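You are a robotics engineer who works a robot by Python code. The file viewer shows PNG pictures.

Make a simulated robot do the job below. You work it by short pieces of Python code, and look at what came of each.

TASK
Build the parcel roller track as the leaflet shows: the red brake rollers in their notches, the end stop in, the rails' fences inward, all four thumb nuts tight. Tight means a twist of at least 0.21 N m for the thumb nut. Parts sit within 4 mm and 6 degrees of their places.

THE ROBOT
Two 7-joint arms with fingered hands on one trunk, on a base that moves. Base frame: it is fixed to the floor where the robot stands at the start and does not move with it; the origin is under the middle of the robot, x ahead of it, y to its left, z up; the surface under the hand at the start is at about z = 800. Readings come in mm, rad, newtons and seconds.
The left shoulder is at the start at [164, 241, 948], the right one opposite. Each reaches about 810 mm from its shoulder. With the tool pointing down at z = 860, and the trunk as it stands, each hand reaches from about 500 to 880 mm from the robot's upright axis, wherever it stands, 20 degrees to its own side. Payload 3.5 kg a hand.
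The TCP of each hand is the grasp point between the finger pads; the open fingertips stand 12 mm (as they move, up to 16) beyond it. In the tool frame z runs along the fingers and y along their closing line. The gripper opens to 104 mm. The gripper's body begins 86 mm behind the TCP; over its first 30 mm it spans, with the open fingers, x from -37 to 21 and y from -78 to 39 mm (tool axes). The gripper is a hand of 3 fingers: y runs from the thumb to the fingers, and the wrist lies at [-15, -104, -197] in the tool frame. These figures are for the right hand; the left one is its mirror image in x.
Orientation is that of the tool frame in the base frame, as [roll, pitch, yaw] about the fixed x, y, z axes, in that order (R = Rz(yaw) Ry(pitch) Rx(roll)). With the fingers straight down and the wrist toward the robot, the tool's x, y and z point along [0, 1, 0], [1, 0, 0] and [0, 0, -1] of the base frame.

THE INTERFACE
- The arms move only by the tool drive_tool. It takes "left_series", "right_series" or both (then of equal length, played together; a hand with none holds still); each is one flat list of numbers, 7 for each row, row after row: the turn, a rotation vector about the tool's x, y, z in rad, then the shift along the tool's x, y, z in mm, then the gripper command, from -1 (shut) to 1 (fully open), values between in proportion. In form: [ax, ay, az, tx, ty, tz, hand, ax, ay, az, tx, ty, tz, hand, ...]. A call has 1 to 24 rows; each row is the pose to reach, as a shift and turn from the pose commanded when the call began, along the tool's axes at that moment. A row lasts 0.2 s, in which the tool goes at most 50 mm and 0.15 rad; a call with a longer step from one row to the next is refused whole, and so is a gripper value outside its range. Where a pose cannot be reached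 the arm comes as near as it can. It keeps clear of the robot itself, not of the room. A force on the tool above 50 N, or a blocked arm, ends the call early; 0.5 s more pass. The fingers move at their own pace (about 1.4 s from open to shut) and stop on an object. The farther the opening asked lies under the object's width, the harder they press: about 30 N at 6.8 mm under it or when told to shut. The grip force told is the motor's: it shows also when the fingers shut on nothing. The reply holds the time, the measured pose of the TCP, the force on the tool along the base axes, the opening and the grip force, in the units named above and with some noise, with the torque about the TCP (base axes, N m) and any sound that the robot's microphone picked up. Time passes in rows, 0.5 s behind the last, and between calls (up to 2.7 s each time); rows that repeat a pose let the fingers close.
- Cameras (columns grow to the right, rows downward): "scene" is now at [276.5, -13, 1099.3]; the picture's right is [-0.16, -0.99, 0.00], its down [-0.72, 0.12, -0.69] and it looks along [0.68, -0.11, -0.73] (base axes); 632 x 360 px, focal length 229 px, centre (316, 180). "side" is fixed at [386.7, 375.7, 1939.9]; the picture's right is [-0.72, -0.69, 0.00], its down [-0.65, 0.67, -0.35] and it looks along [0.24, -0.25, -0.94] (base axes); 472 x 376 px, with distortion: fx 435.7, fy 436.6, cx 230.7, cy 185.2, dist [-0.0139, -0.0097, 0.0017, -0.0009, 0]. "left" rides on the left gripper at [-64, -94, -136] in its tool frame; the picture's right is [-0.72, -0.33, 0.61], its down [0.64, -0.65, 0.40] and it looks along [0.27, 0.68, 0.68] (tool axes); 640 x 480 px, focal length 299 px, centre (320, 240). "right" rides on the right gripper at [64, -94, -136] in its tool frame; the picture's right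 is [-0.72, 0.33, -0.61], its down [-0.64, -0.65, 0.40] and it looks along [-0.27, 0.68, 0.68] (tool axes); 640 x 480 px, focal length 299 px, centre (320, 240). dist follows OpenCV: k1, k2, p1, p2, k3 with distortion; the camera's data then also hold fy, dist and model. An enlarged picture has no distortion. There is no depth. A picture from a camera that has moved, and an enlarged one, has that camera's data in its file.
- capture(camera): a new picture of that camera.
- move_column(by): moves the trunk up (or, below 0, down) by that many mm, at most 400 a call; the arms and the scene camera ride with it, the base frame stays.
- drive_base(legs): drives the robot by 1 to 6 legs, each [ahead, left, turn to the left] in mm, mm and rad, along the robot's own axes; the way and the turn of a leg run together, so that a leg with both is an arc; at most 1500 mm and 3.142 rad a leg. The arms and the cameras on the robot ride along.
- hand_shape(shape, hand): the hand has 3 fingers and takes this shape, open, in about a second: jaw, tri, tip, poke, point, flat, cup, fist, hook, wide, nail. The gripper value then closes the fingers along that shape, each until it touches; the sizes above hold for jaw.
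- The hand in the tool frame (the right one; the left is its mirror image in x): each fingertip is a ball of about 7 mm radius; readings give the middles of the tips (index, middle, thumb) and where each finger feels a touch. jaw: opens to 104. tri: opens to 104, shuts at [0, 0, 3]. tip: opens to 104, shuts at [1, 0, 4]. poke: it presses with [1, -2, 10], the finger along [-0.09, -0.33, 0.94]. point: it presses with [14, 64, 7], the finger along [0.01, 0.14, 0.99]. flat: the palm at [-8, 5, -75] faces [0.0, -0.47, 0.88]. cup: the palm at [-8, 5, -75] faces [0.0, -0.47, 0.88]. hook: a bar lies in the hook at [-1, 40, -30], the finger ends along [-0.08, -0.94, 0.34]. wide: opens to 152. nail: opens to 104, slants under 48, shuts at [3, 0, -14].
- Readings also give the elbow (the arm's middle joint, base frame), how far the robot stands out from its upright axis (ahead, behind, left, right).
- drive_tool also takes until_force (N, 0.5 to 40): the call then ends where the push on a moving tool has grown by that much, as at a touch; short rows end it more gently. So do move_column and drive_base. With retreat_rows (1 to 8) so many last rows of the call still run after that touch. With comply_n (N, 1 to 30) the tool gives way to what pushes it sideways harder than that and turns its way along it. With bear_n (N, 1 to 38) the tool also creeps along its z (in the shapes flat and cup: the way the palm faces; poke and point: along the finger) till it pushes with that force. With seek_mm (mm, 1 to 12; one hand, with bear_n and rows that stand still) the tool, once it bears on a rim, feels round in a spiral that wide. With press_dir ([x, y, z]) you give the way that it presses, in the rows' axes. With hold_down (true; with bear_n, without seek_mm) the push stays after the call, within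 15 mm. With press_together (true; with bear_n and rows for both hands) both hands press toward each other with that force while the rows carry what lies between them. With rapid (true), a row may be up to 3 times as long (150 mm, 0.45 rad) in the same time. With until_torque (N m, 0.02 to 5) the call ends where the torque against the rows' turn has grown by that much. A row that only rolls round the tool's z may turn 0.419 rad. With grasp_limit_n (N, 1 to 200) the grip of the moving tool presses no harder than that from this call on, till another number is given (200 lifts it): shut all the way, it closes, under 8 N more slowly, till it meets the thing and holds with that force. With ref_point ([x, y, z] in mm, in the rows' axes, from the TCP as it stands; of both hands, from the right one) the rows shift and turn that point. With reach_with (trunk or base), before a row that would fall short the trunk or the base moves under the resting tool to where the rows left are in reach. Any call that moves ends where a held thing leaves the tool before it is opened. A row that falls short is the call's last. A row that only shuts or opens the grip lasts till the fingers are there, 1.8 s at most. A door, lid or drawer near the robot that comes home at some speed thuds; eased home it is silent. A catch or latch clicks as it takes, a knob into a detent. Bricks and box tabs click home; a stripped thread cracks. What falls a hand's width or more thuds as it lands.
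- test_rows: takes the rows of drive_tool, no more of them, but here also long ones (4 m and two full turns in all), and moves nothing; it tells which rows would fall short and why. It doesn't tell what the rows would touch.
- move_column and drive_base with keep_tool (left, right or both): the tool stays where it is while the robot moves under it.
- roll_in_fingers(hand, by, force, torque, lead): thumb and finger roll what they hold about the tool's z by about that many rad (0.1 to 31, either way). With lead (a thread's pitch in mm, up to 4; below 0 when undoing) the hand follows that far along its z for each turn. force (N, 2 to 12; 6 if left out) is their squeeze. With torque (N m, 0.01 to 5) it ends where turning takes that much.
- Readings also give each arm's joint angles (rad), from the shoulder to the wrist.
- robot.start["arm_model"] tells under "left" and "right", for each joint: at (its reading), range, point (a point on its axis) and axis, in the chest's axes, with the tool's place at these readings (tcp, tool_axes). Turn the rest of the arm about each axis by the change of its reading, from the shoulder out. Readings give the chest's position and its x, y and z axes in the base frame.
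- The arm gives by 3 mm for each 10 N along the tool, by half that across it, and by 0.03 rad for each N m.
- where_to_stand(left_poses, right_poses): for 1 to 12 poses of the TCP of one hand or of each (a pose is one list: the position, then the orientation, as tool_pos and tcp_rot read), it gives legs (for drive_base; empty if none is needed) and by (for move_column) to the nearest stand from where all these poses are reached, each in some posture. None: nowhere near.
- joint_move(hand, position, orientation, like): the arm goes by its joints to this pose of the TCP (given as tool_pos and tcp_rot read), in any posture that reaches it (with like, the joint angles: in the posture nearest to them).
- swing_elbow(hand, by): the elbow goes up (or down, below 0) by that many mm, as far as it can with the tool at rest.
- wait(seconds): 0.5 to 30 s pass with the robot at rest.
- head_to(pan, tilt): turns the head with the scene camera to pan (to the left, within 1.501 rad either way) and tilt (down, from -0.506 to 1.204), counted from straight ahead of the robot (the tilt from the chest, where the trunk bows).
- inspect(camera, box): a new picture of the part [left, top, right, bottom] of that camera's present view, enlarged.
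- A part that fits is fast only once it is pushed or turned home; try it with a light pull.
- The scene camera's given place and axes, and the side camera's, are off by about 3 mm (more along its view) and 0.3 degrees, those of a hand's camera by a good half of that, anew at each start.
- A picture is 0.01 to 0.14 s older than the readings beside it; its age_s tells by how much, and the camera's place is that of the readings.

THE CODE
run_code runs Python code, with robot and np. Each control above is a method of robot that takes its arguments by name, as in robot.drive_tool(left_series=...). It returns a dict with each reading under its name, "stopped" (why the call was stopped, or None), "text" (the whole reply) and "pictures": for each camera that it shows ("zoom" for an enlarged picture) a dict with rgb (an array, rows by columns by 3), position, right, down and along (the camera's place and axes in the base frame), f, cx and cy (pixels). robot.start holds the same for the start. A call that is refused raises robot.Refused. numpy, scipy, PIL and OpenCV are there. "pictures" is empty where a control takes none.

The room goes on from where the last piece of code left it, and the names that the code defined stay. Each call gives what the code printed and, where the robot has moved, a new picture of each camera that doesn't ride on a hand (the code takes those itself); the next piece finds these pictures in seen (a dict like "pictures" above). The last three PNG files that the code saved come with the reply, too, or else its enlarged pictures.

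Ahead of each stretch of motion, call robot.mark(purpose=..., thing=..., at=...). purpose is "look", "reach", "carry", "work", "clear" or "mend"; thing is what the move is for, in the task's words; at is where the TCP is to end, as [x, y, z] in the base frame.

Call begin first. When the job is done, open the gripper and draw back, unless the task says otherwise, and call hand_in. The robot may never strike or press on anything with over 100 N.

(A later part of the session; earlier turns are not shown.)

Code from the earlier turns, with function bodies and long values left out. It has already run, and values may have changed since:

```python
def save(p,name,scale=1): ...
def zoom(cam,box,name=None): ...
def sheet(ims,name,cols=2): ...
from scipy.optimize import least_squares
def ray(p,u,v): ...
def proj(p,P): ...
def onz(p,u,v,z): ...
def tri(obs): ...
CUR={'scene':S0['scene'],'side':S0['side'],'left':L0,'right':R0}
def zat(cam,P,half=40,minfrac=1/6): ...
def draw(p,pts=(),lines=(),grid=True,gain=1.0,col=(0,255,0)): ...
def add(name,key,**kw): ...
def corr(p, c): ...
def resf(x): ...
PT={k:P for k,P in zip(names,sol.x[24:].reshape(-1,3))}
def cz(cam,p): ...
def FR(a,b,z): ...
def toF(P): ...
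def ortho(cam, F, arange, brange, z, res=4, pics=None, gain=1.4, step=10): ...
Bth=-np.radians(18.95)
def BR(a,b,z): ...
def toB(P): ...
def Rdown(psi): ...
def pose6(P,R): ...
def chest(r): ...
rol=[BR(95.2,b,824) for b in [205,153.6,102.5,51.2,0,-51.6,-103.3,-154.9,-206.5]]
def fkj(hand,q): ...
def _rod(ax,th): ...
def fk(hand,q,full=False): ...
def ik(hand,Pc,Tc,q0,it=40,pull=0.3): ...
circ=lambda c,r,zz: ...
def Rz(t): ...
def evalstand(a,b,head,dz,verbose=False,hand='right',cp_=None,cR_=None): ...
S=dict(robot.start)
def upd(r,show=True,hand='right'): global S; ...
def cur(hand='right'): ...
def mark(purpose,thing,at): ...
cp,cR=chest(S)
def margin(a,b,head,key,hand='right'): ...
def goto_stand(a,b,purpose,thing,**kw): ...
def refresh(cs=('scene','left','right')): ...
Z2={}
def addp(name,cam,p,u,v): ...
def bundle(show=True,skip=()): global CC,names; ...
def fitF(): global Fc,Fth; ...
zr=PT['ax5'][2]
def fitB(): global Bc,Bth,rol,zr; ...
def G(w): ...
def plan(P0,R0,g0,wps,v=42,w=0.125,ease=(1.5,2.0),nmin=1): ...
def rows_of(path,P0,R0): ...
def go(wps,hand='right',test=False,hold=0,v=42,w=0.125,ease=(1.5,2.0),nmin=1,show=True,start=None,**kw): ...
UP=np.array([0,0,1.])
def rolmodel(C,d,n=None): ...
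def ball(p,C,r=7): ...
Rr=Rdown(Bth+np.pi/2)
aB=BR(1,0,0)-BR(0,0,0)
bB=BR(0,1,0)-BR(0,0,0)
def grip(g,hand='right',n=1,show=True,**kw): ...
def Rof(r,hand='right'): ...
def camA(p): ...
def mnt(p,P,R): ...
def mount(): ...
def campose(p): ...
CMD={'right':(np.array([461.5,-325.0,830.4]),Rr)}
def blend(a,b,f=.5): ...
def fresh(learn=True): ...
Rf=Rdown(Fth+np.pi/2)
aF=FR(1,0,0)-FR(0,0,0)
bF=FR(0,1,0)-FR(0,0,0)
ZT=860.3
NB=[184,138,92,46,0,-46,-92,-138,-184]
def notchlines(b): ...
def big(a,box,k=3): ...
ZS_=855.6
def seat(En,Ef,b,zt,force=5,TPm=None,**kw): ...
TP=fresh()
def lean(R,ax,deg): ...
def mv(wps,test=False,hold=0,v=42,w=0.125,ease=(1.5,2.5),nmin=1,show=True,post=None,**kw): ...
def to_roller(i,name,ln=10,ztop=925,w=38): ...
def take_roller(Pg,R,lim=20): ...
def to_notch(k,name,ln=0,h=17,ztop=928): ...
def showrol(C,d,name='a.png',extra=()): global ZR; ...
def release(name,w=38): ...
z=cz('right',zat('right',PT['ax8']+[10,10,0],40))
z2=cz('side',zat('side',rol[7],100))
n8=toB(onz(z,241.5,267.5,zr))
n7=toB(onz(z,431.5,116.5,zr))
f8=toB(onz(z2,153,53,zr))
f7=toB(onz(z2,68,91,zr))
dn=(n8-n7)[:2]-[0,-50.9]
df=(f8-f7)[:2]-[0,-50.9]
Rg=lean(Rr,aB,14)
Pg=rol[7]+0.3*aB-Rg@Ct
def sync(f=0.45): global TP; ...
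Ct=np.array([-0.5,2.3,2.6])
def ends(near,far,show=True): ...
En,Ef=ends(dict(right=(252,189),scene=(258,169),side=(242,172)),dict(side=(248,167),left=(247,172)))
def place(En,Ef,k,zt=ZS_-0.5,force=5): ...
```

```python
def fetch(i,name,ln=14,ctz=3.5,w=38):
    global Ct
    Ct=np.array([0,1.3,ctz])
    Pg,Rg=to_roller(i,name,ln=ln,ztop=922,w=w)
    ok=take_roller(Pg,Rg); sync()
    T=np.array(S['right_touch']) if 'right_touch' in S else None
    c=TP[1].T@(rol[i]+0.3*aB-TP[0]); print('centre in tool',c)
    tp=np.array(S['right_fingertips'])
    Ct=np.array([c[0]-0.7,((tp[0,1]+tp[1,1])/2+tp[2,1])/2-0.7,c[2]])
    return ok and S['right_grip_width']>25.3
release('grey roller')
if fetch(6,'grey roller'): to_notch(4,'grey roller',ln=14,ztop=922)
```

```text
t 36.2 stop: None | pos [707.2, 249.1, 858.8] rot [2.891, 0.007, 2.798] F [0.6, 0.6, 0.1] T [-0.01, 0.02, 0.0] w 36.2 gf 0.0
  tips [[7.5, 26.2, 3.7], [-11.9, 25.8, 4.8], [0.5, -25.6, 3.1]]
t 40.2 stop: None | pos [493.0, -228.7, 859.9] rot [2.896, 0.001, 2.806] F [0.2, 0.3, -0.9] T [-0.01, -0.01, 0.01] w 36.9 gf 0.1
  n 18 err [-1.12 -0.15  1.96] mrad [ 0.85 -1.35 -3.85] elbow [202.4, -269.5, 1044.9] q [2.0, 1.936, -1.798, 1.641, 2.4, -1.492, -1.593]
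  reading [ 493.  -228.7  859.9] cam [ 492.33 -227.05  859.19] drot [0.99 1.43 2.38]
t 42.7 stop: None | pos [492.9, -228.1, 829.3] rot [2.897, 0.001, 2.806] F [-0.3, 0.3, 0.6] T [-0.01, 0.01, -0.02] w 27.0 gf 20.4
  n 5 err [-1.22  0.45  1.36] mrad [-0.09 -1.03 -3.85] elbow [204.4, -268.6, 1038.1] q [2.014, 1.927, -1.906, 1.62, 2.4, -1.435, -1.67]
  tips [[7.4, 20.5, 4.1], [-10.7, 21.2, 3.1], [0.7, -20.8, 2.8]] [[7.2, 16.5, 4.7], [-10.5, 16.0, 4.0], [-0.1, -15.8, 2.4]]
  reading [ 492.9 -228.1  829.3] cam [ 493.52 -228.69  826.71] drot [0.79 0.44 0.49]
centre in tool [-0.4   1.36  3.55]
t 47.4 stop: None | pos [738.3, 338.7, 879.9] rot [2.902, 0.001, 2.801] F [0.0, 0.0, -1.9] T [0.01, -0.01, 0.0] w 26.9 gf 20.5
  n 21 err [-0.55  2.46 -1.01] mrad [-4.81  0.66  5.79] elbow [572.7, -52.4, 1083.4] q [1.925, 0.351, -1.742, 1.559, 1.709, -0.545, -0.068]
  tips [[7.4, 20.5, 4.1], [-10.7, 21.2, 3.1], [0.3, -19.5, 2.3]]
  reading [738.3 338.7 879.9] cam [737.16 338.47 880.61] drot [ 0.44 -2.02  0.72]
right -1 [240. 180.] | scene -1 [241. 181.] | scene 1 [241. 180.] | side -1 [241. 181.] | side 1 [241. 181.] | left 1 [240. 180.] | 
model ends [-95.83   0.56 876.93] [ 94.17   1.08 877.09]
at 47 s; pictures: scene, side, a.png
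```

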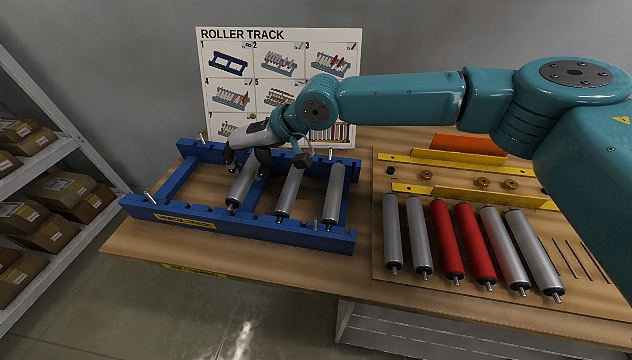

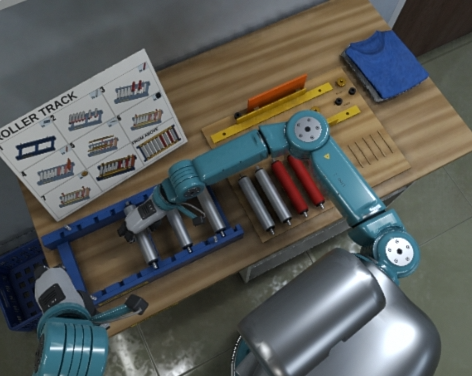

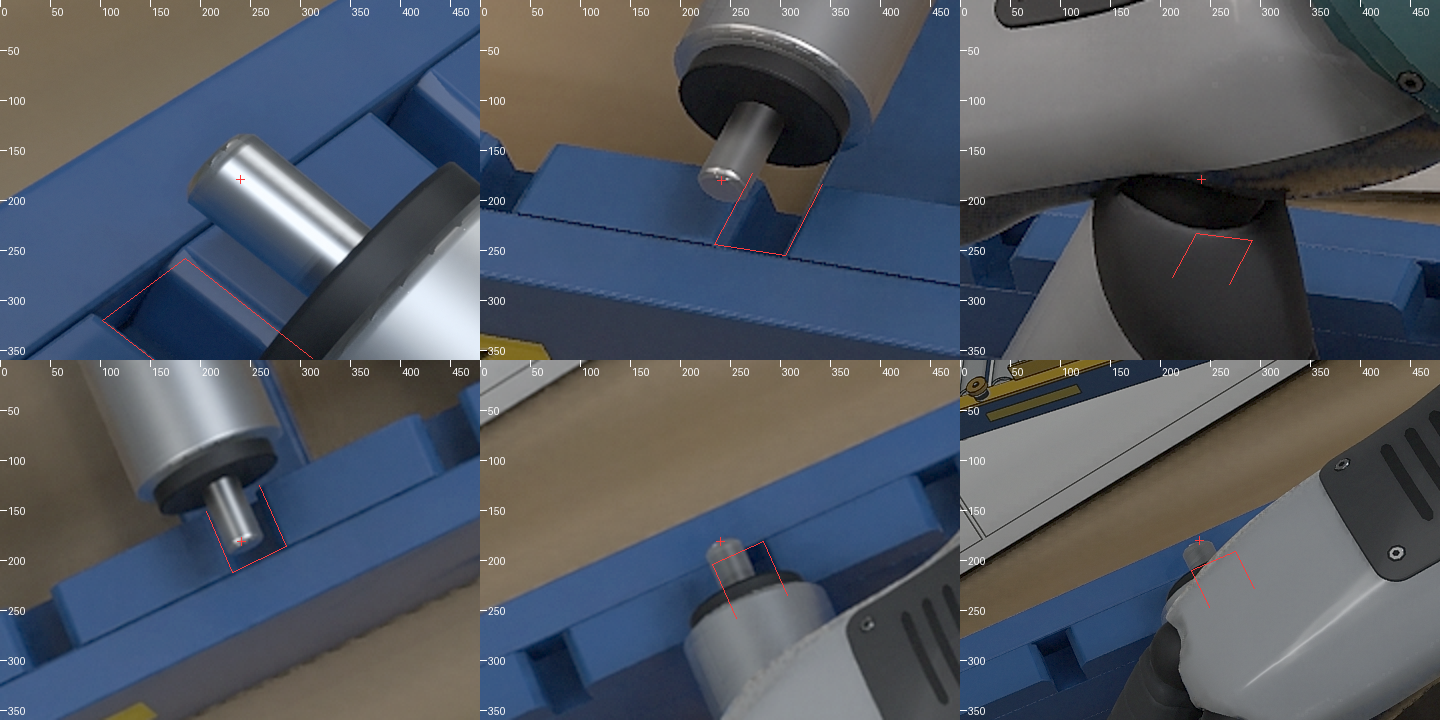

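```python
En,Ef=ends(dict(right=(233,173),scene=(241,184),side=(246,185)),dict(side=(243,185),left=(238,190)))
r=place(En,Ef,4)
```

```text
ends [-96.6    0.22 877.01] [ 92.89   1.92 875.88] res mm [-0.2   0.15 -0.04  0.17 -0.35 -0.25 -0.5   1.07  0.39 -0.94] in tool [-0.08 -0.56  4.16]
corr [ 1.38 -1.64 -9.14] -0.009009956645006052 -0.0059553517901642875
t 49.0 stop: None | pos [738.9, 336.7, 858.3] rot [2.898, 0.009, 2.793] F [0.6, 2.1, -1.8] T [0.02, -0.01, -0.03] w 26.9 gf 19.7
  n 6 err [-0.8   1.03 -0.97] mrad [ 0.33 -2.46  4.05] elbow [572.9, -52.9, 1078.7] q [1.908, 0.349, -1.789, 1.562, 1.667, -0.487, -0.047]
  reading [738.9 336.7 858.3] cam [739.29 335.87 857.13] drot [0.83 0.72 0.9 ]
right -1 [240. 180.] | scene -1 [241. 181.] | scene 1 [240. 181.] | side -1 [241. 181.] | side 1 [241. 181.] | left 1 [240. 180.] | 
model ends [-95.   -0.  855.6] [ 95.    0.  855.6]
at 49 s; pictures: scene, side, a.png
```

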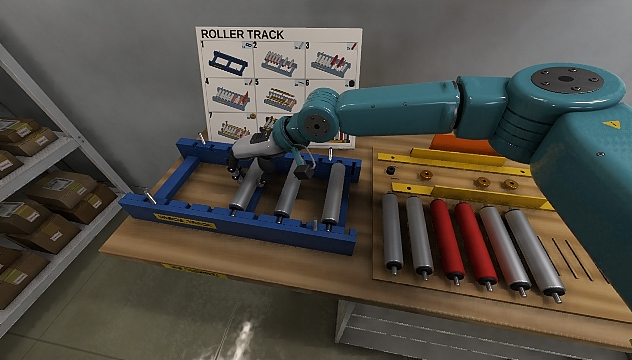

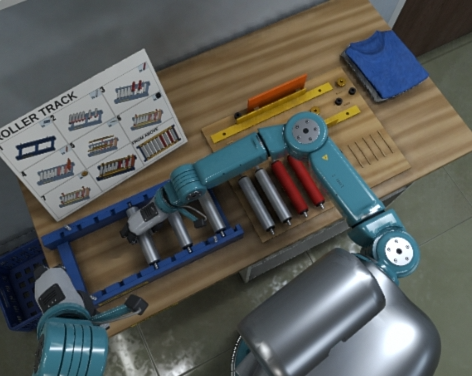

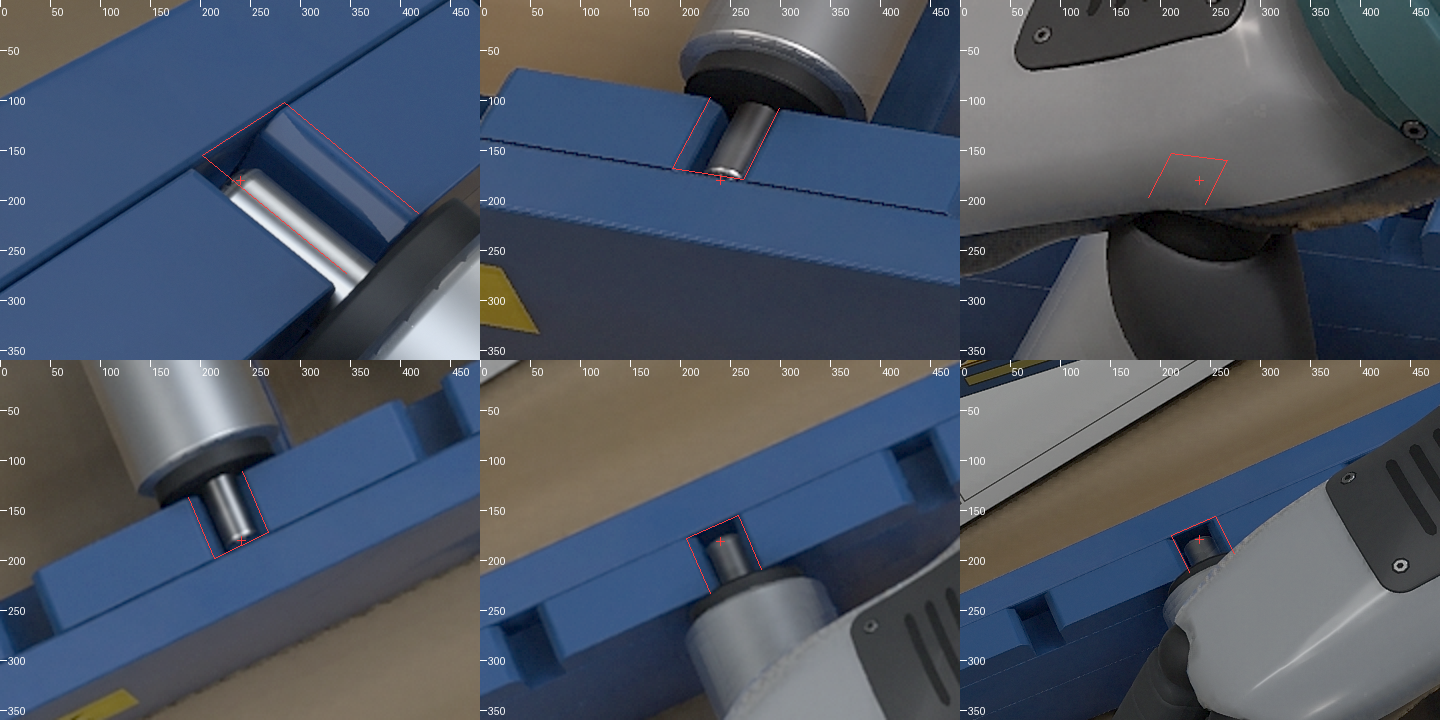

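```python
def marginR(a,b,P,R,head=19.0):
    o=BR(a,b,0); H=Rz(Bth+np.radians(head)); cP=o+H@cp; cM=H@cR
    best=-1
    for sd_ in ([2.0,1.2,-1.7,1.7,2.0,-1.2,-0.6],):
        q,err,m,pts=ik('right',cM.T@(P-cP),cM.T@R,sd_,it=25)
        ext=np.linalg.norm(pts[5]-pts[1]); best=max(best,min(m,(545-ext)/100) if err<2 else -err/100)
    return round(float(best),2)
it2={'r6':(rol[5],lean(Rr,aB,14)),'r5':(rol[4],lean(Rr,aB,14)),'R4':(rol[3],lean(Rr,aB,14)),'R3':(rol[2],Rr),'r2':(rol[1],lean(Rr,aB,-15)),'r1':(rol[0],lean(Rr,aB,-15))}
for k in range(4): it2['n%d'%(k+1)]=(FR(0,NB[k],870),lean(Rf,aF,-18))
it2['n1hi']=(FR(0,NB[0],925),lean(Rf,aF,-18))
it2['n6']=(FR(0,NB[5],870),Rf); it2['n8']=(FR(0,NB[7],870),Rf)
for st in [(-375,260),(-360,420),(-360,440),(-360,460),(-345,440),(-380,460)]:
    print(st,{k:marginR(*st,*v) for k,v in it2.items()})
```

```text
(-375, 260) {'r6': 0.43, 'r5': 0.45, 'R4': 0.46, 'R3': 0.29, 'r2': 0.25, 'r1': 0.29, 'n1': -1.0, 'n2': -1.0, 'n3': -0.27, 'n4': -0.2, 'n1hi': -1.0, 'n6': 0.79, 'n8': 0.66}
(-360, 420) {'r6': 0.25, 'r5': 0.41, 'R4': 0.44, 'R3': 0.54, 'r2': 0.3, 'r1': 0.23, 'n1': 0.05, 'n2': 0.41, 'n3': 0.65, 'n4': 0.71, 'n1hi': -0.01, 'n6': 0.47, 'n8': 0.37}
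(-360, 440) {'r6': 0.08, 'r5': 0.36, 'R4': 0.44, 'R3': 0.6, 'r2': 0.33, 'r1': 0.25, 'n1': 0.21, 'n2': 0.56, 'n3': 0.71, 'n4': 0.71, 'n1hi': 0.15, 'n6': 0.44, 'n8': 0.37}
(-360, 460) {'r6': -0.09, 'r5': 0.3, 'R4': 0.43, 'R3': 0.59, 'r2': 0.37, 'r1': 0.28, 'n1': 0.36, 'n2': 0.63, 'n3': 0.71, 'n4': 0.71, 'n1hi': 0.3, 'n6': 0.42, 'n8': 0.37}
(-345, 440) {'r6': 0.16, 'r5': 0.35, 'R4': 0.46, 'R3': 0.55, 'r2': 0.28, 'r1': 0.19, 'n1': 0.3, 'n2': 0.56, 'n3': 0.71, 'n4': 0.71, 'n1hi': 0.24, 'n6': 0.38, 'n8': 0.31}
(-380, 460) {'r6': -0.2, 'r5': 0.23, 'R4': 0.4, 'R3': 0.64, 'r2': 0.45, 'r1': 0.35, 'n1': 0.23, 'n2': 0.56, 'n3': 0.7, 'n4': 0.7, 'n1hi': 0.17, 'n6': 0.5, 'n8': 0.45}
at 49 s; pictures: none, as the robot has not moved
```

```python
release('grey roller')
ok=fetch(5,'grey roller')
def sidestep(a,b,purpose,thing):
    x0=np.array(S['robot x, y, heading']); r=goto_stand(a,b,purpose,thing)
    for line in r['text'].split('\n'):
        if not line.startswith(('time','left_','right_','trunk','robot x','stands out','chest','head pan','right joints')): print('  >>',line)
    CMD['right']=cur(); sync(0.5); refresh(('scene','left')); return r
if ok:
    P0=CMD['right'][0]
    mark('carry','grey roller',FR(0,NB[3],858))
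    r=mv([dict(P=[P0[0],P0[1],900],r=30,s=.7),dict(P=np.array([P0[0],P0[1],925])+60*bB+15*aB,R=lean(Rr,aB,8))])
    if r['stopped'] is None:
        sidestep(-355,450,'carry','grey roller'); print(S['right_grip_width'])
        o=[]
        for k,c in [('stud_nr','scene'),('stud_fr','scene'),('stud_nl','scene'),('stud_fl','scene')]:
            Z2[k,c]=zat(c,PT[k],25); o.append(draw(cz(c,Z2[k,c]),pts=[PT[k]],lines=sum([notchlines(b) for b in NB],[]),gain=1.5,col=(255,60,60)))
        sheet(o,'a.png'); save(CUR['left'],'b.png')
```

```text
t 50.5 stop: None | pos [739.0, 336.4, 858.3] rot [2.898, 0.008, 2.792] F [0.0, 0.0, -0.5] T [-0.01, -0.03, -0.02] w 37.6 gf 0.0
  tips [[6.3, 25.5, 4.0], [-11.2, 25.7, 4.3], [0.1, -26.6, 2.7]]
t 54.7 stop: None | pos [510.2, -180.1, 858.0] rot [2.898, -0.001, 2.807] F [0.7, -0.2, 0.3] T [0.0, 0.01, -0.01] w 38.0 gf 0.0
  n 19 err [-0.55  0.15  0.06] mrad [-0.38  1.19 -2.85] elbow [202.3, -267.7, 1045.4] q [1.951, 1.937, -1.752, 1.826, 2.4, -1.351, -1.48]
  reading [ 510.2 -180.1  858. ] cam [ 509.26 -181.1   857.97] drot [-1.97 -0.76 -1.43]
t 57.0 stop: None | pos [510.3, -180.2, 827.6] rot [2.898, -0.001, 2.805] F [0.6, 1.3, -0.9] T [-0.04, 0.0, -0.03] w 27.7 gf 20.5
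  n 5 err [-0.45  0.05 -0.34] mrad [-0.38  1.19 -4.85] elbow [206.7, -268.6, 1044.4] q [1.927, 1.925, -1.84, 1.81, 2.403, -1.281, -1.564]
  tips [[5.3, 20.7, 3.9], [-10.6, 21.2, 4.2], [0.4, -20.8, 2.7]] [[5.9, 16.1, 4.2], [-11.2, 16.6, 3.2], [1.0, -15.6, 1.2]]
  reading [ 510.3 -180.2  827.6] cam [ 509.6  -179.79  827.18] drot [-1.12 -0.06 -0.68]
centre in tool [-0.38  1.37  3.26]
t 58.6 stop: None | pos [544.0, -128.9, 924.5] rot [3.002, 0.001, 2.812] F [0.4, 0.0, -1.9] T [-0.03, -0.04, 0.01] w 25.7 gf 20.0
  n 6 err [-0.11 -0.61 -0.5 ] mrad [-0.36 -0.93  2.15] elbow [238.9, -276.4, 1054.9] q [2.042, 1.801, -1.607, 1.972, 2.279, -1.356, -1.086]
t 60.5 stop: None | pos [624.6, 50.4, 924.6] rot [3.0, 0.003, 2.815] F [0.1, 0.3, -1.3] T [0.0, -0.03, 0.0] w 25.7 gf 20.0
[ 81.39 179.76   0.  ] [250.0, 442.0, 0.0] [248.89 442.16   0.  ]
  reading [624.6  50.4 924.6] cam [622.71  50.14 924.79] drot [-0.92  1.99  0.51]
25.7
at 60 s; pictures: scene, side, a.png, b.png
```

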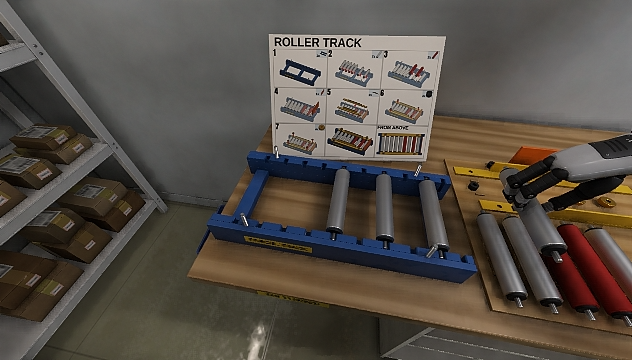

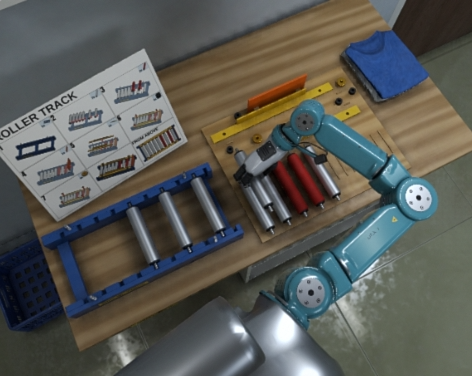

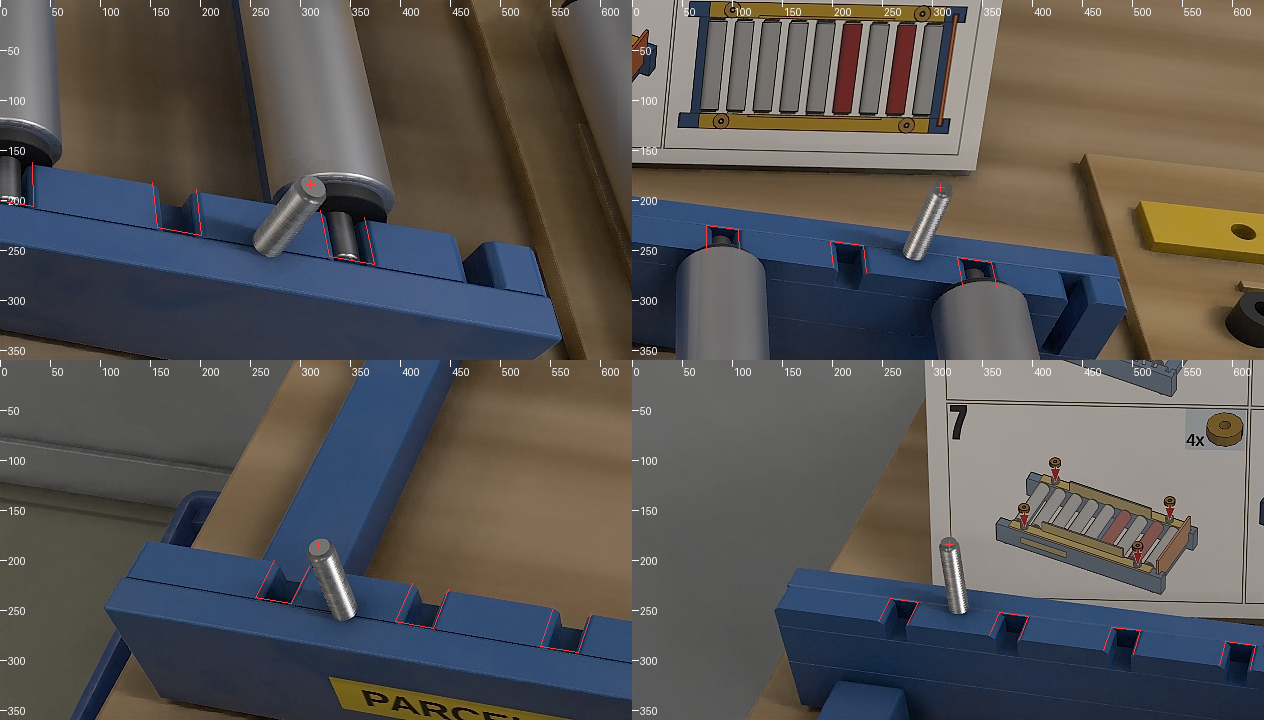

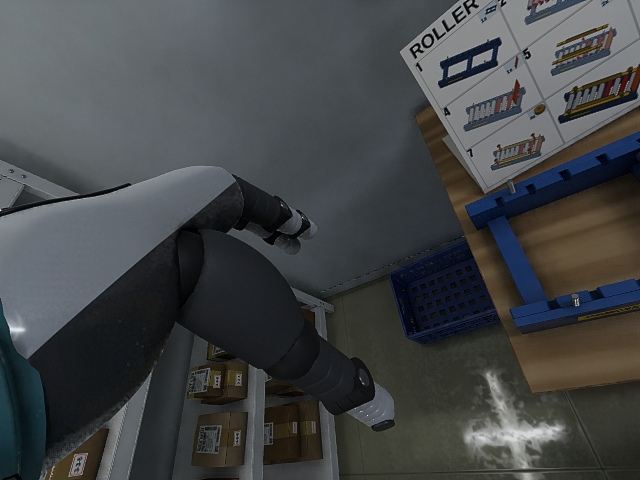

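```python
print(S['right_fingertips'],S.get('right_touch'),Ct)
showrol(TP[0]+TP[1]@Ct,-TP[1][:,0])
```

```text
[[5.3, 20.7, 3.9], [-10.4, 20.0, 4.6], [-0.6, -20.6, 2.3]] [[5.1, 15.2, 4.4], [-11.2, 14.5, 3.7], [-0.6, -16.1, 2.1]] [-1.08 -0.63  3.26]
right -1 [240. 180.] | scene -1 [241. 180.] | scene 1 [240. 181.] | side -1 [240. 180.] | side 1 [240. 181.] | left 1 [3925. -810.] | 
model ends [-105.84 -310.11  921.09] [  84.12 -306.32  921.58]
at 60 s; pictures: a.png
```

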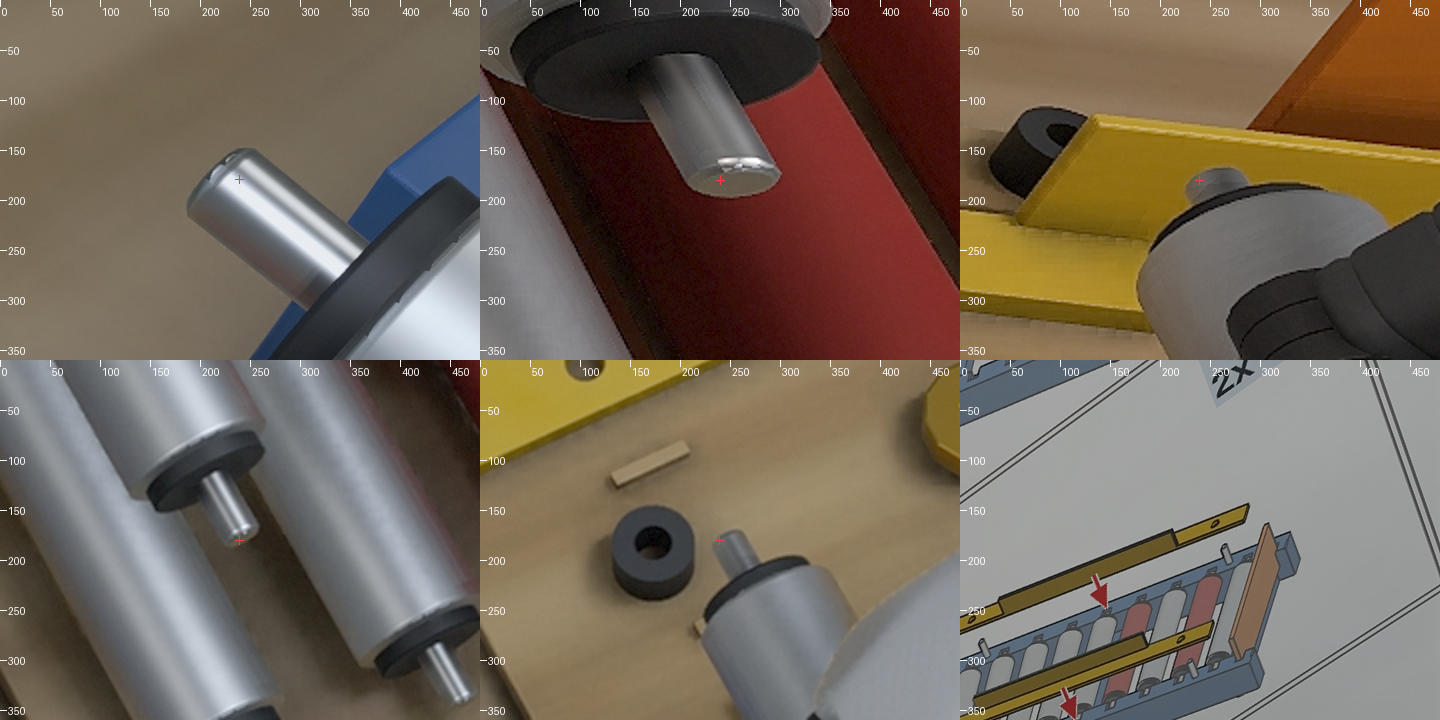

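```python
def to_notch(k,name,ln=0,h=17,ztop=922):
    R=lean(Rf,aF,ln); tgt=FR(0,NB[k],ZT+h)-R@Ct; P0=CMD['right'][0]
    mark('carry',name,FR(0,NB[k],ZS_)-R@Ct)
    wp=[dict(P=[P0[0],P0[1],ztop],r=55,s=.7)] if P0[2]<900 else []
    r=mv(wp+[dict(P=[tgt[0],tgt[1],ztop+4],R=R,r=20),dict(P=tgt,s=.5)])
    print('  tips',S['right_fingertips'])
    sync(); refresh(('scene','left'))
    showrol(TP[0]+TP[1]@Ct,-TP[1][:,0],extra=notchlines(NB[k]))
to_notch(3,'grey roller',ln=-18)
```

```text
t 63.4 stop: None | pos [755.4, 381.3, 879.3] rot [-2.825, -0.004, 2.794] F [0.6, -0.3, -2.3] T [-0.01, 0.0, 0.03] w 25.6 gf 20.3
  n 13 err [ 0.3   0.1  -0.91] mrad [-0.93  4.59 -1.2 ] elbow [639.4, 86.0, 1111.5] q [2.026, 0.49, -1.698, 1.738, 1.73, -1.178, 0.01]
  tips [[5.3, 20.7, 3.9], [-10.4, 20.0, 4.6], [0.5, -20.4, 3.2]]
  reading [755.4 381.3 879.3] cam [754.78 381.73 880.33] drot [ 1.26 -0.98  1.99]
right -1 [240. 180.] | scene -1 [241. 181.] | scene 1 [240. 181.] | side -1 [241. 180.] | side 1 [241. 181.] | left 1 [248. 180.] | 
model ends [-95.06  46.14 877.28] [ 94.94  46.12 876.96]
at 63 s; pictures: scene, side, a.png
```

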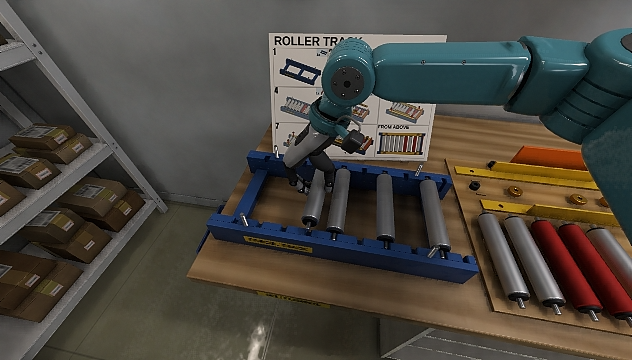

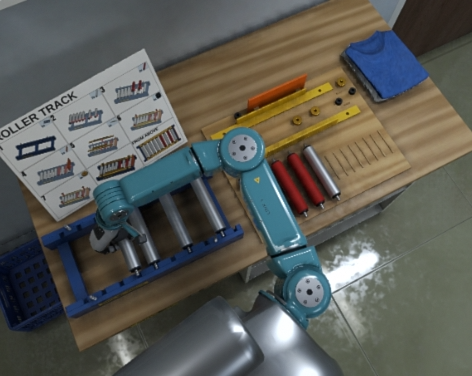

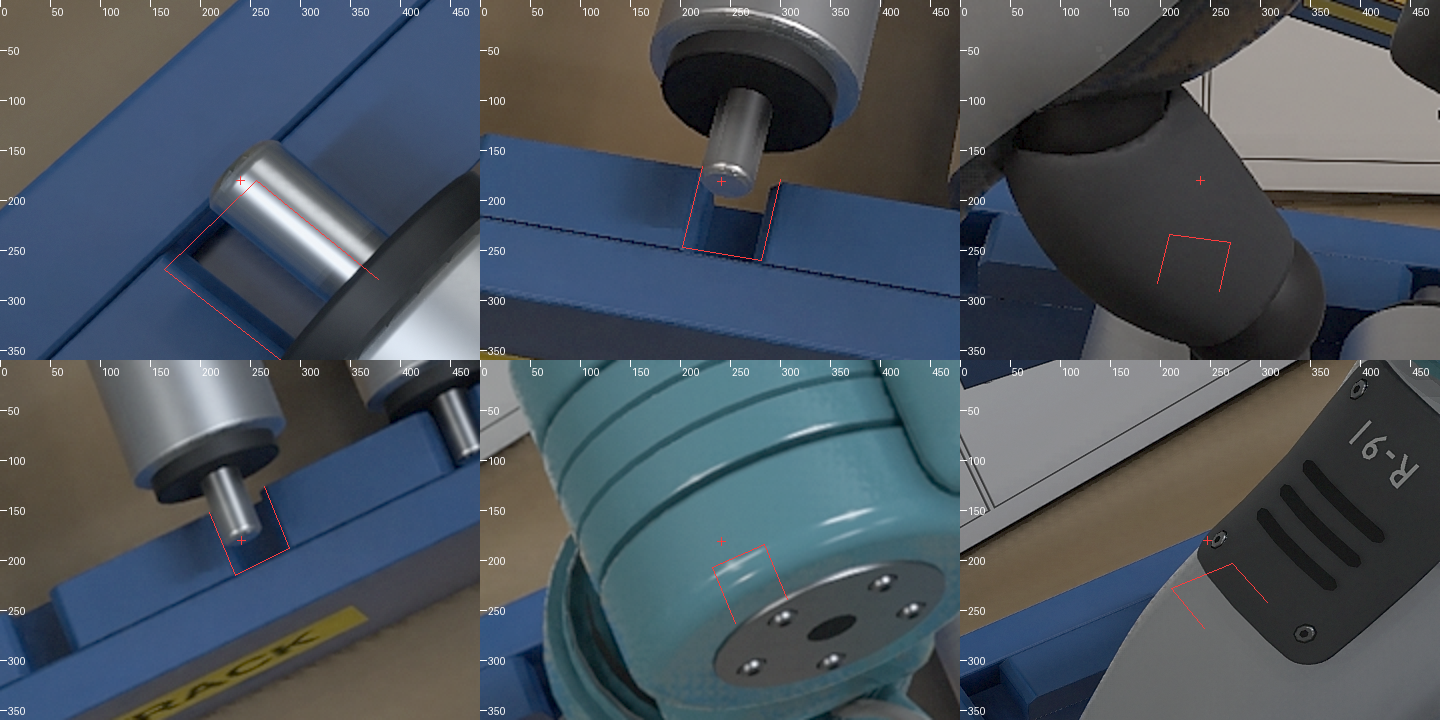

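```python
def sil(p,En,Ef,rad=16,s0=18,s1=172):
    d=(Ef-En)/np.linalg.norm(Ef-En); o=p['position']; v=(o-En)-((o-En)@d)*d; D=np.linalg.norm(v); v/=D; e=np.cross(d,v)
    c=rad/D; s=np.sqrt(1-c*c)
    return [np.array([En+t*d+rad*(c*v+k*s*e) for t in (s0,s1)]) for k in (-1,1)]
def ends(near,far={},sy=0.006):
    obs=[(ZR[c,-1],-1,u+.5,v+.5,c) for c,(u,v) in near.items()]+[(ZR[c,1],1,u+.5,v+.5,c) for c,(u,v) in far.items()]
    C0=toF(TP[0]+TP[1]@Ct); dd=-cur()[1][:,0]; y0=dd@bF; p0=dd[2]
    def E(x,s): return x[:3]+s*94.75*np.array([np.sqrt(1-x[3]**2-x[4]**2),x[3],x[4]])
    def rf(x):
        r=[]
        for p,s,u,v,c in obs:
            P=FR(*E(x,s)); k=np.linalg.norm(P-p['position'])/p['f']
            r+=list((proj(p,P)-[u,v])*k/0.6)
        return np.r_[r,(x[:3]-C0)/3,(x[3]-y0)/sy,(x[4]-p0)/0.006]
    s=least_squares(rf,np.r_[C0,y0,p0],x_scale=[1,1,1,.01,.01])
    print('ends',E(s.x,-1),E(s.x,1),'res mm',s.fun[:-5]*.6,'in tool',TP[1].T@(FR(*s.x[:3])-TP[0]))
    return E(s.x,-1),E(s.x,1)
def showsil(En,Ef,name='a.png'):
    a,b=FR(*En),FR(*Ef); o=[]
    for c,P,h in [('scene',(a+b)/2,62),('right',a*.62+b*.38,62),('side',a*.6+b*.4,60),('left',(a+b)/2,70)]:
        p=cz(c,zat(c,P,h)); o.append(draw(p,lines=sil(p,a,b),gain=1.6,col=(255,60,60)))
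    sheet(o,name)
En,Ef=ends(dict(right=(242,173),scene=(246,180),side=(245,178)))
showsil(En,Ef)
```

```text
ends [-95.16  45.69 878.39] [ 94.33  45.5  877.57] res mm [-0.57  0.54 -0.3  -0.22 -0.49  0.18] in tool [-0.72 -1.4   2.61]
at 63 s; pictures: a.png
```

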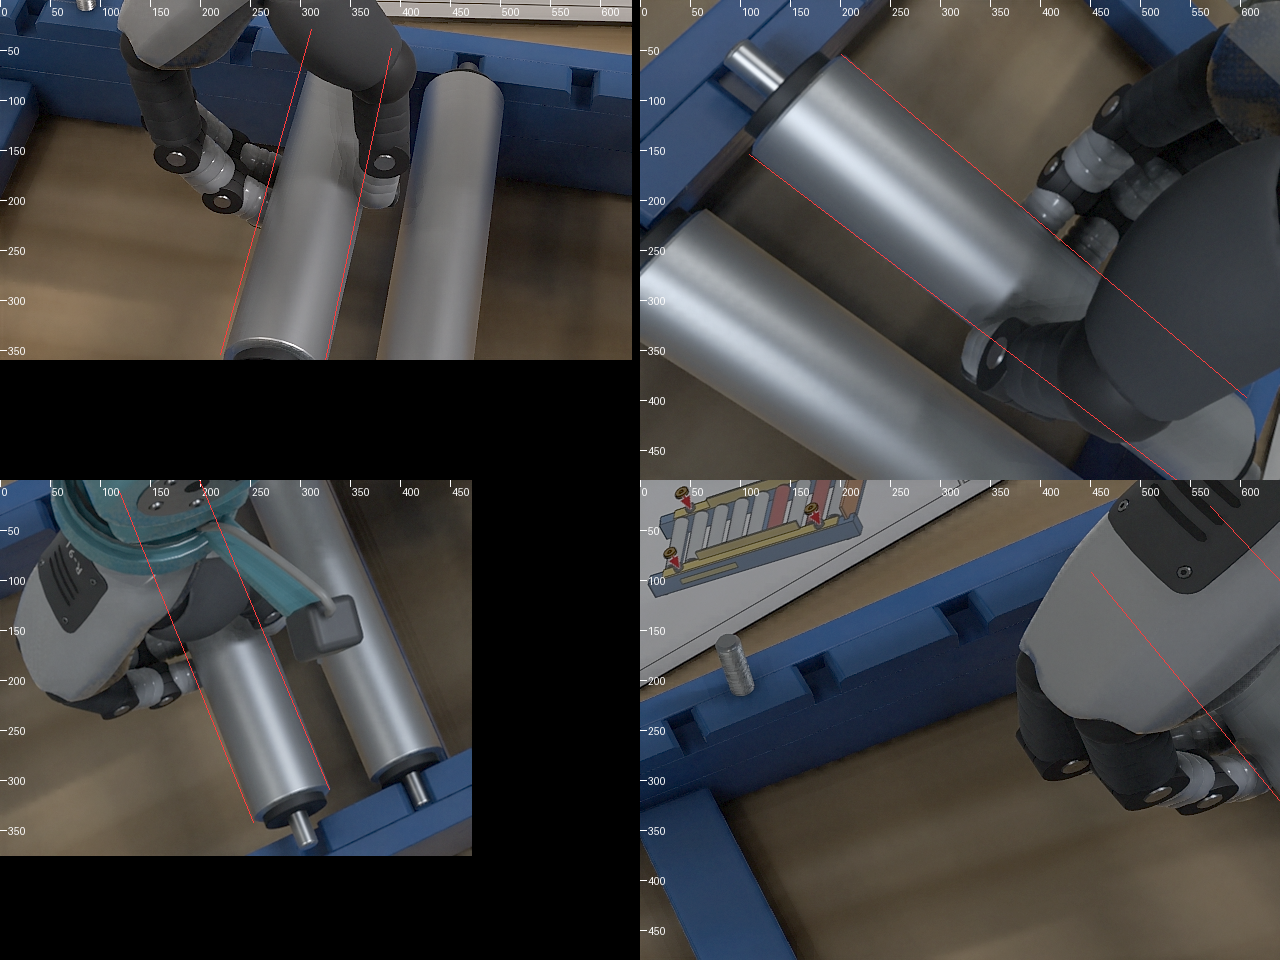

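```python
r=place(En,Ef,3)
showsil([-95,NB[3],ZS_],[95,NB[3],ZS_],'b.png')
```

```text
corr [  0.53   0.24 -10.68] 0.001001554280644348 -0.004324868788492379
t 65.1 stop: None | pos [755.3, 382.1, 858.4] rot [-2.829, 0.005, 2.798] F [-0.1, -0.1, 0.1] T [0.01, -0.01, 0.07] w 25.6 gf 19.8
  n 6 err [-0.32  0.52  1.25] mrad [ 1.38 -3.01  1.89] elbow [636.5, 87.9, 1101.9] q [1.977, 0.485, -1.726, 1.74, 1.674, -1.131, 0.016]
  reading [755.3 382.1 858.4] cam [754.94 382.97 856.54] drot [ 0.54  1.27 -2.79]
right -1 [240. 180.] | scene -1 [240. 180.] | scene 1 [241. 181.] | side -1 [241. 180.] | side 1 [241. 181.] | left 1 [246. 180.] | 
model ends [-95.   46.  855.6] [ 95.   46.  855.6]
at 65 s; pictures: scene, side, a.png, b.png
```

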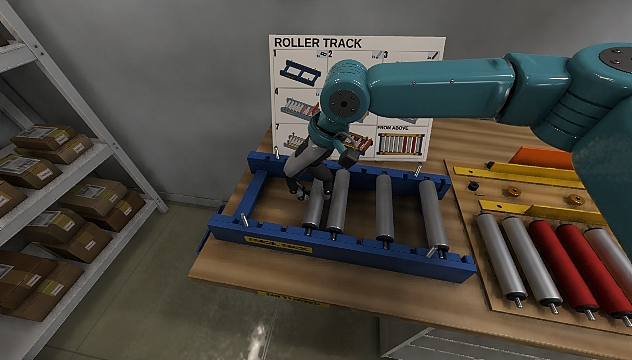

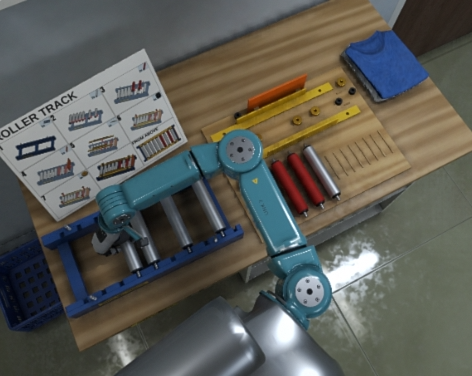

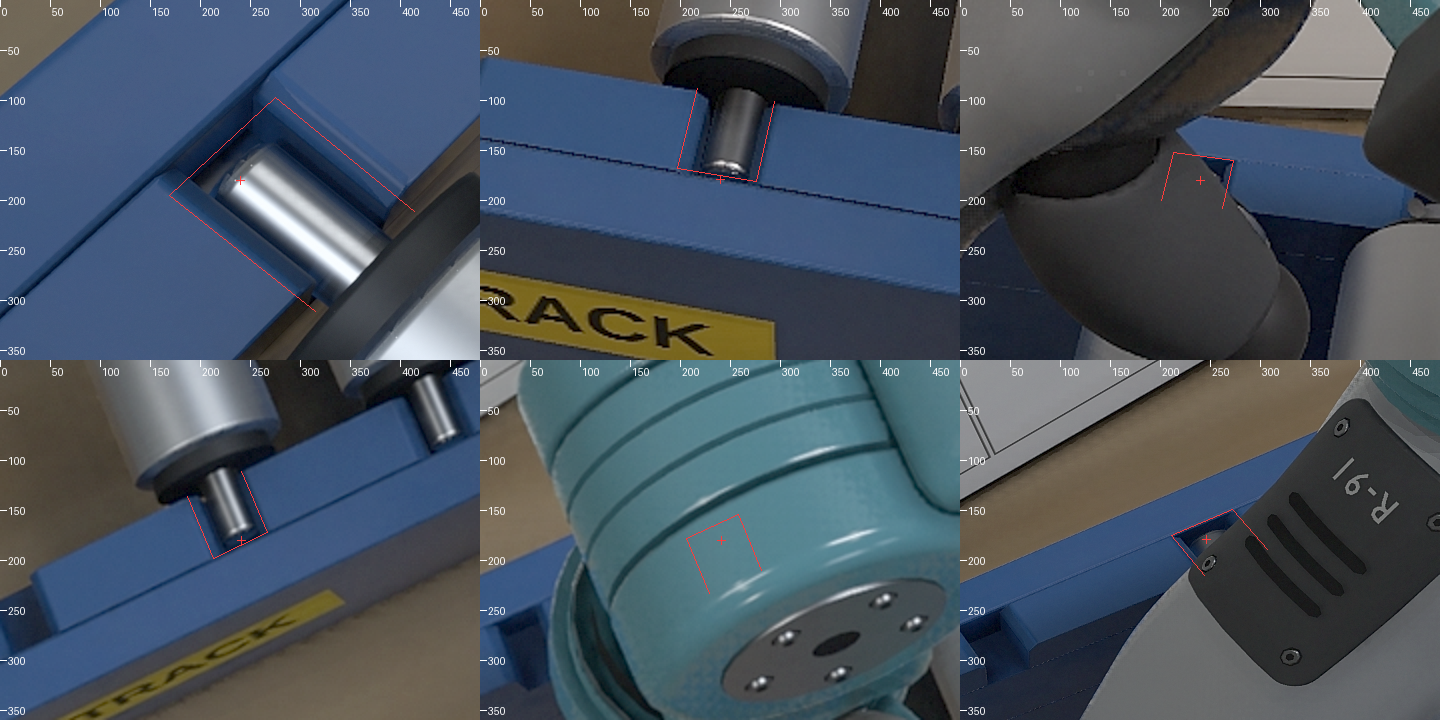

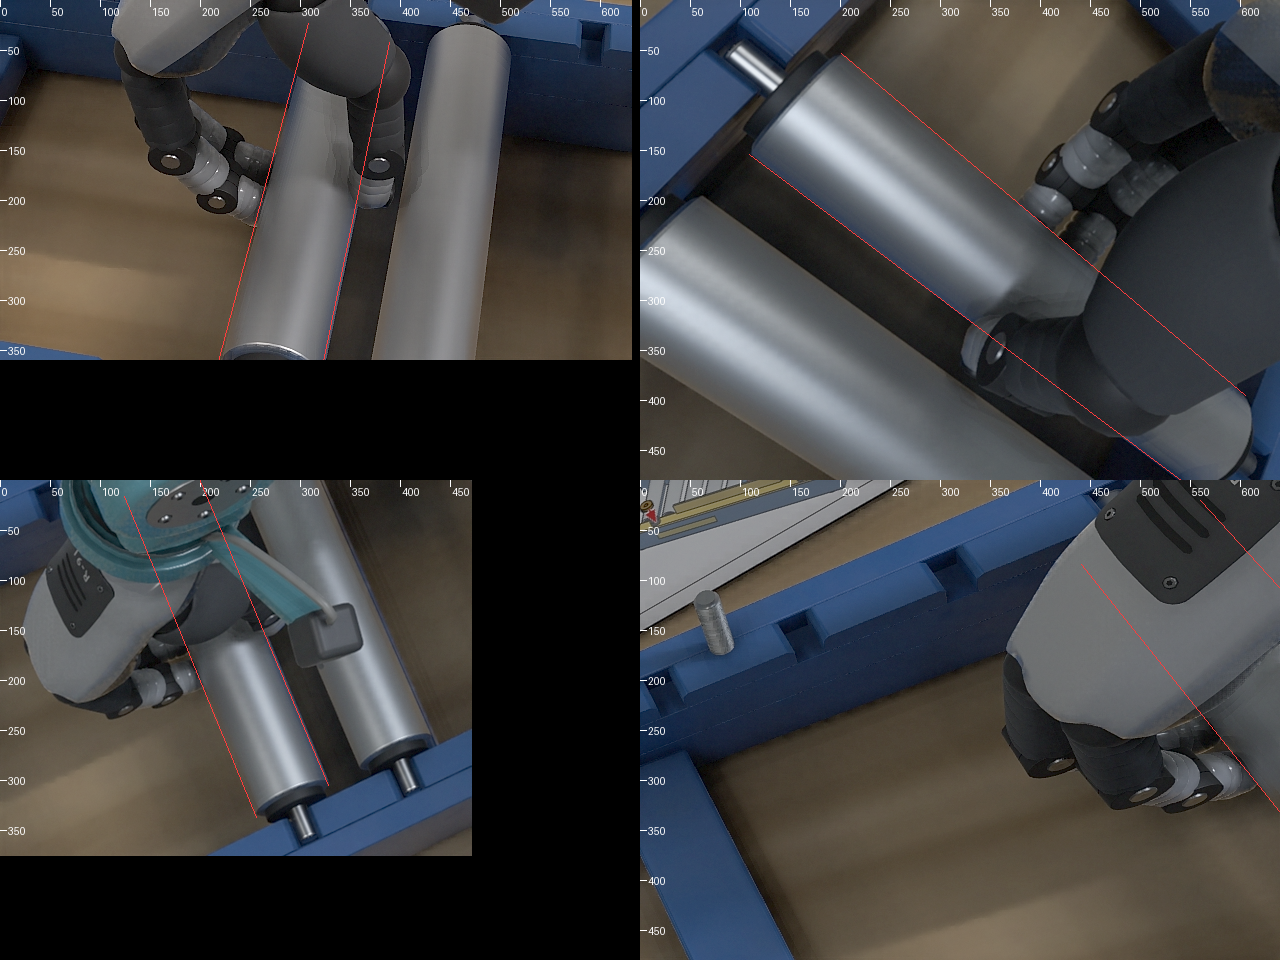

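```python
def to_roller(i,name,ln=10,ztop=922,w=38,side=0.0):
    C=rol[i]+0.3*aB; R=lean(Rr,aB,ln); Pg=C-R@Ct
    P0=CMD['right'][0]
    mark('reach',name,Pg)
    r=mv([dict(P=np.array([P0[0],P0[1],ztop])+side*bF,r=30,s=.7),dict(P=Pg+88*UP,R=R,g=G(w),r=50),dict(P=Pg+30*UP,s=.6)])
    sync(); return Pg,R
def fetch(i,name,ln=14,ctz=3.3,w=38,side=0.0,cty=1.3):
    global Ct
    Ct=np.array([0,cty,ctz])
    Pg,Rg=to_roller(i,name,ln=ln,w=w,side=side)
    ok=take_roller(Pg,Rg); sync()
    c=TP[1].T@(rol[i]+0.3*aB-TP[0]); print('centre in tool',c)
    tp=np.array(S['right_fingertips'])
    Ct=np.array([c[0]-0.4,((tp[0,1]+tp[1,1])/2+tp[2,1])/2-1.0,c[2]])
    return ok and S['right_grip_width']>25.3
release('grey roller',35)
if fetch(4,'grey roller',side=6): to_notch(2,'grey roller',ln=-18)
```

```text
t 66.1 stop: None | pos [755.1, 382.0, 858.4] rot [-2.828, 0.004, 2.795] F [0.3, 0.4, 0.2] T [0.04, -0.01, 0.02] w 34.0 gf 0.0
  tips [[6.6, 23.5, 3.6], [-11.1, 25.0, 3.3], [0.1, -24.5, 2.9]]
t 70.4 stop: None | pos [528.0, -132.2, 859.2] rot [2.896, 0.001, 2.806] F [0.3, -0.5, -0.5] T [0.04, -0.01, -0.02] w 35.9 gf 0.0
  n 19 err [ 0.45 -0.7   1.46] mrad [ 0.85 -1.35 -3.85] elbow [287.7, -89.2, 1042.4] q [2.059, 1.925, -1.819, 1.274, 2.367, -1.768, -1.81]
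  reading [ 528.  -132.2  859.2] cam [ 528.74 -133.67  857.8 ] drot [ 1.76  2.44 -0.88]
t 72.5 stop: None | pos [527.1, -130.7, 828.1] rot [2.897, 0.0, 2.814] F [-0.4, 0.4, 0.1] T [-0.01, -0.04, 0.01] w 26.9 gf 20.1
  n 5 err [-0.45  0.8   0.36] mrad [ 0.23 -0.08  4.15] elbow [293.2, -92.6, 1039.8] q [2.054, 1.913, -1.929, 1.255, 2.391, -1.705, -1.897]
  tips [[6.2, 18.4, 3.3], [-10.7, 20.1, 3.7], [0.1, -21.2, 2.7]] [[6.4, 14.9, 4.0], [-10.7, 14.9, 4.0], [-0.5, -15.5, 3.0]]
  reading [ 527.1 -130.7  828.1] cam [ 527.15 -131.08  827.99] drot [2.44 0.03 0.02]
centre in tool [-0.27  1.07  3.39]
t 77.1 stop: None | pos [770.7, 423.5, 878.9] rot [-2.829, -0.002, 2.795] F [0.4, -0.8, -1.6] T [0.0, -0.01, 0.02] w 23.7 gf 20.3
  n 21 err [-0.85 -2.07 -1.01] mrad [ 2.15  1.35 -0.21] elbow [651.6, 128.4, 1111.7] q [2.004, 0.339, -1.691, 1.581, 1.731, -1.173, 0.005]
  tips [[6.2, 18.4, 3.3], [-9.6, 19.2, 3.1], [0.1, -21.2, 2.7]]
  reading [770.7 423.5 878.9] cam [770.18 424.77 878.87] drot [ 0.63  0.75 -0.79]
right -1 [240. 180.] | scene -1 [240. 181.] | scene 1 [240. 181.] | side -1 [241. 181.] | side 1 [241. 180.] | left 1 [240. 180.] | 
model ends [-95.25  91.25 876.94] [ 94.75  91.2  876.73]
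at 77 s; pictures: scene, side, a.png
```

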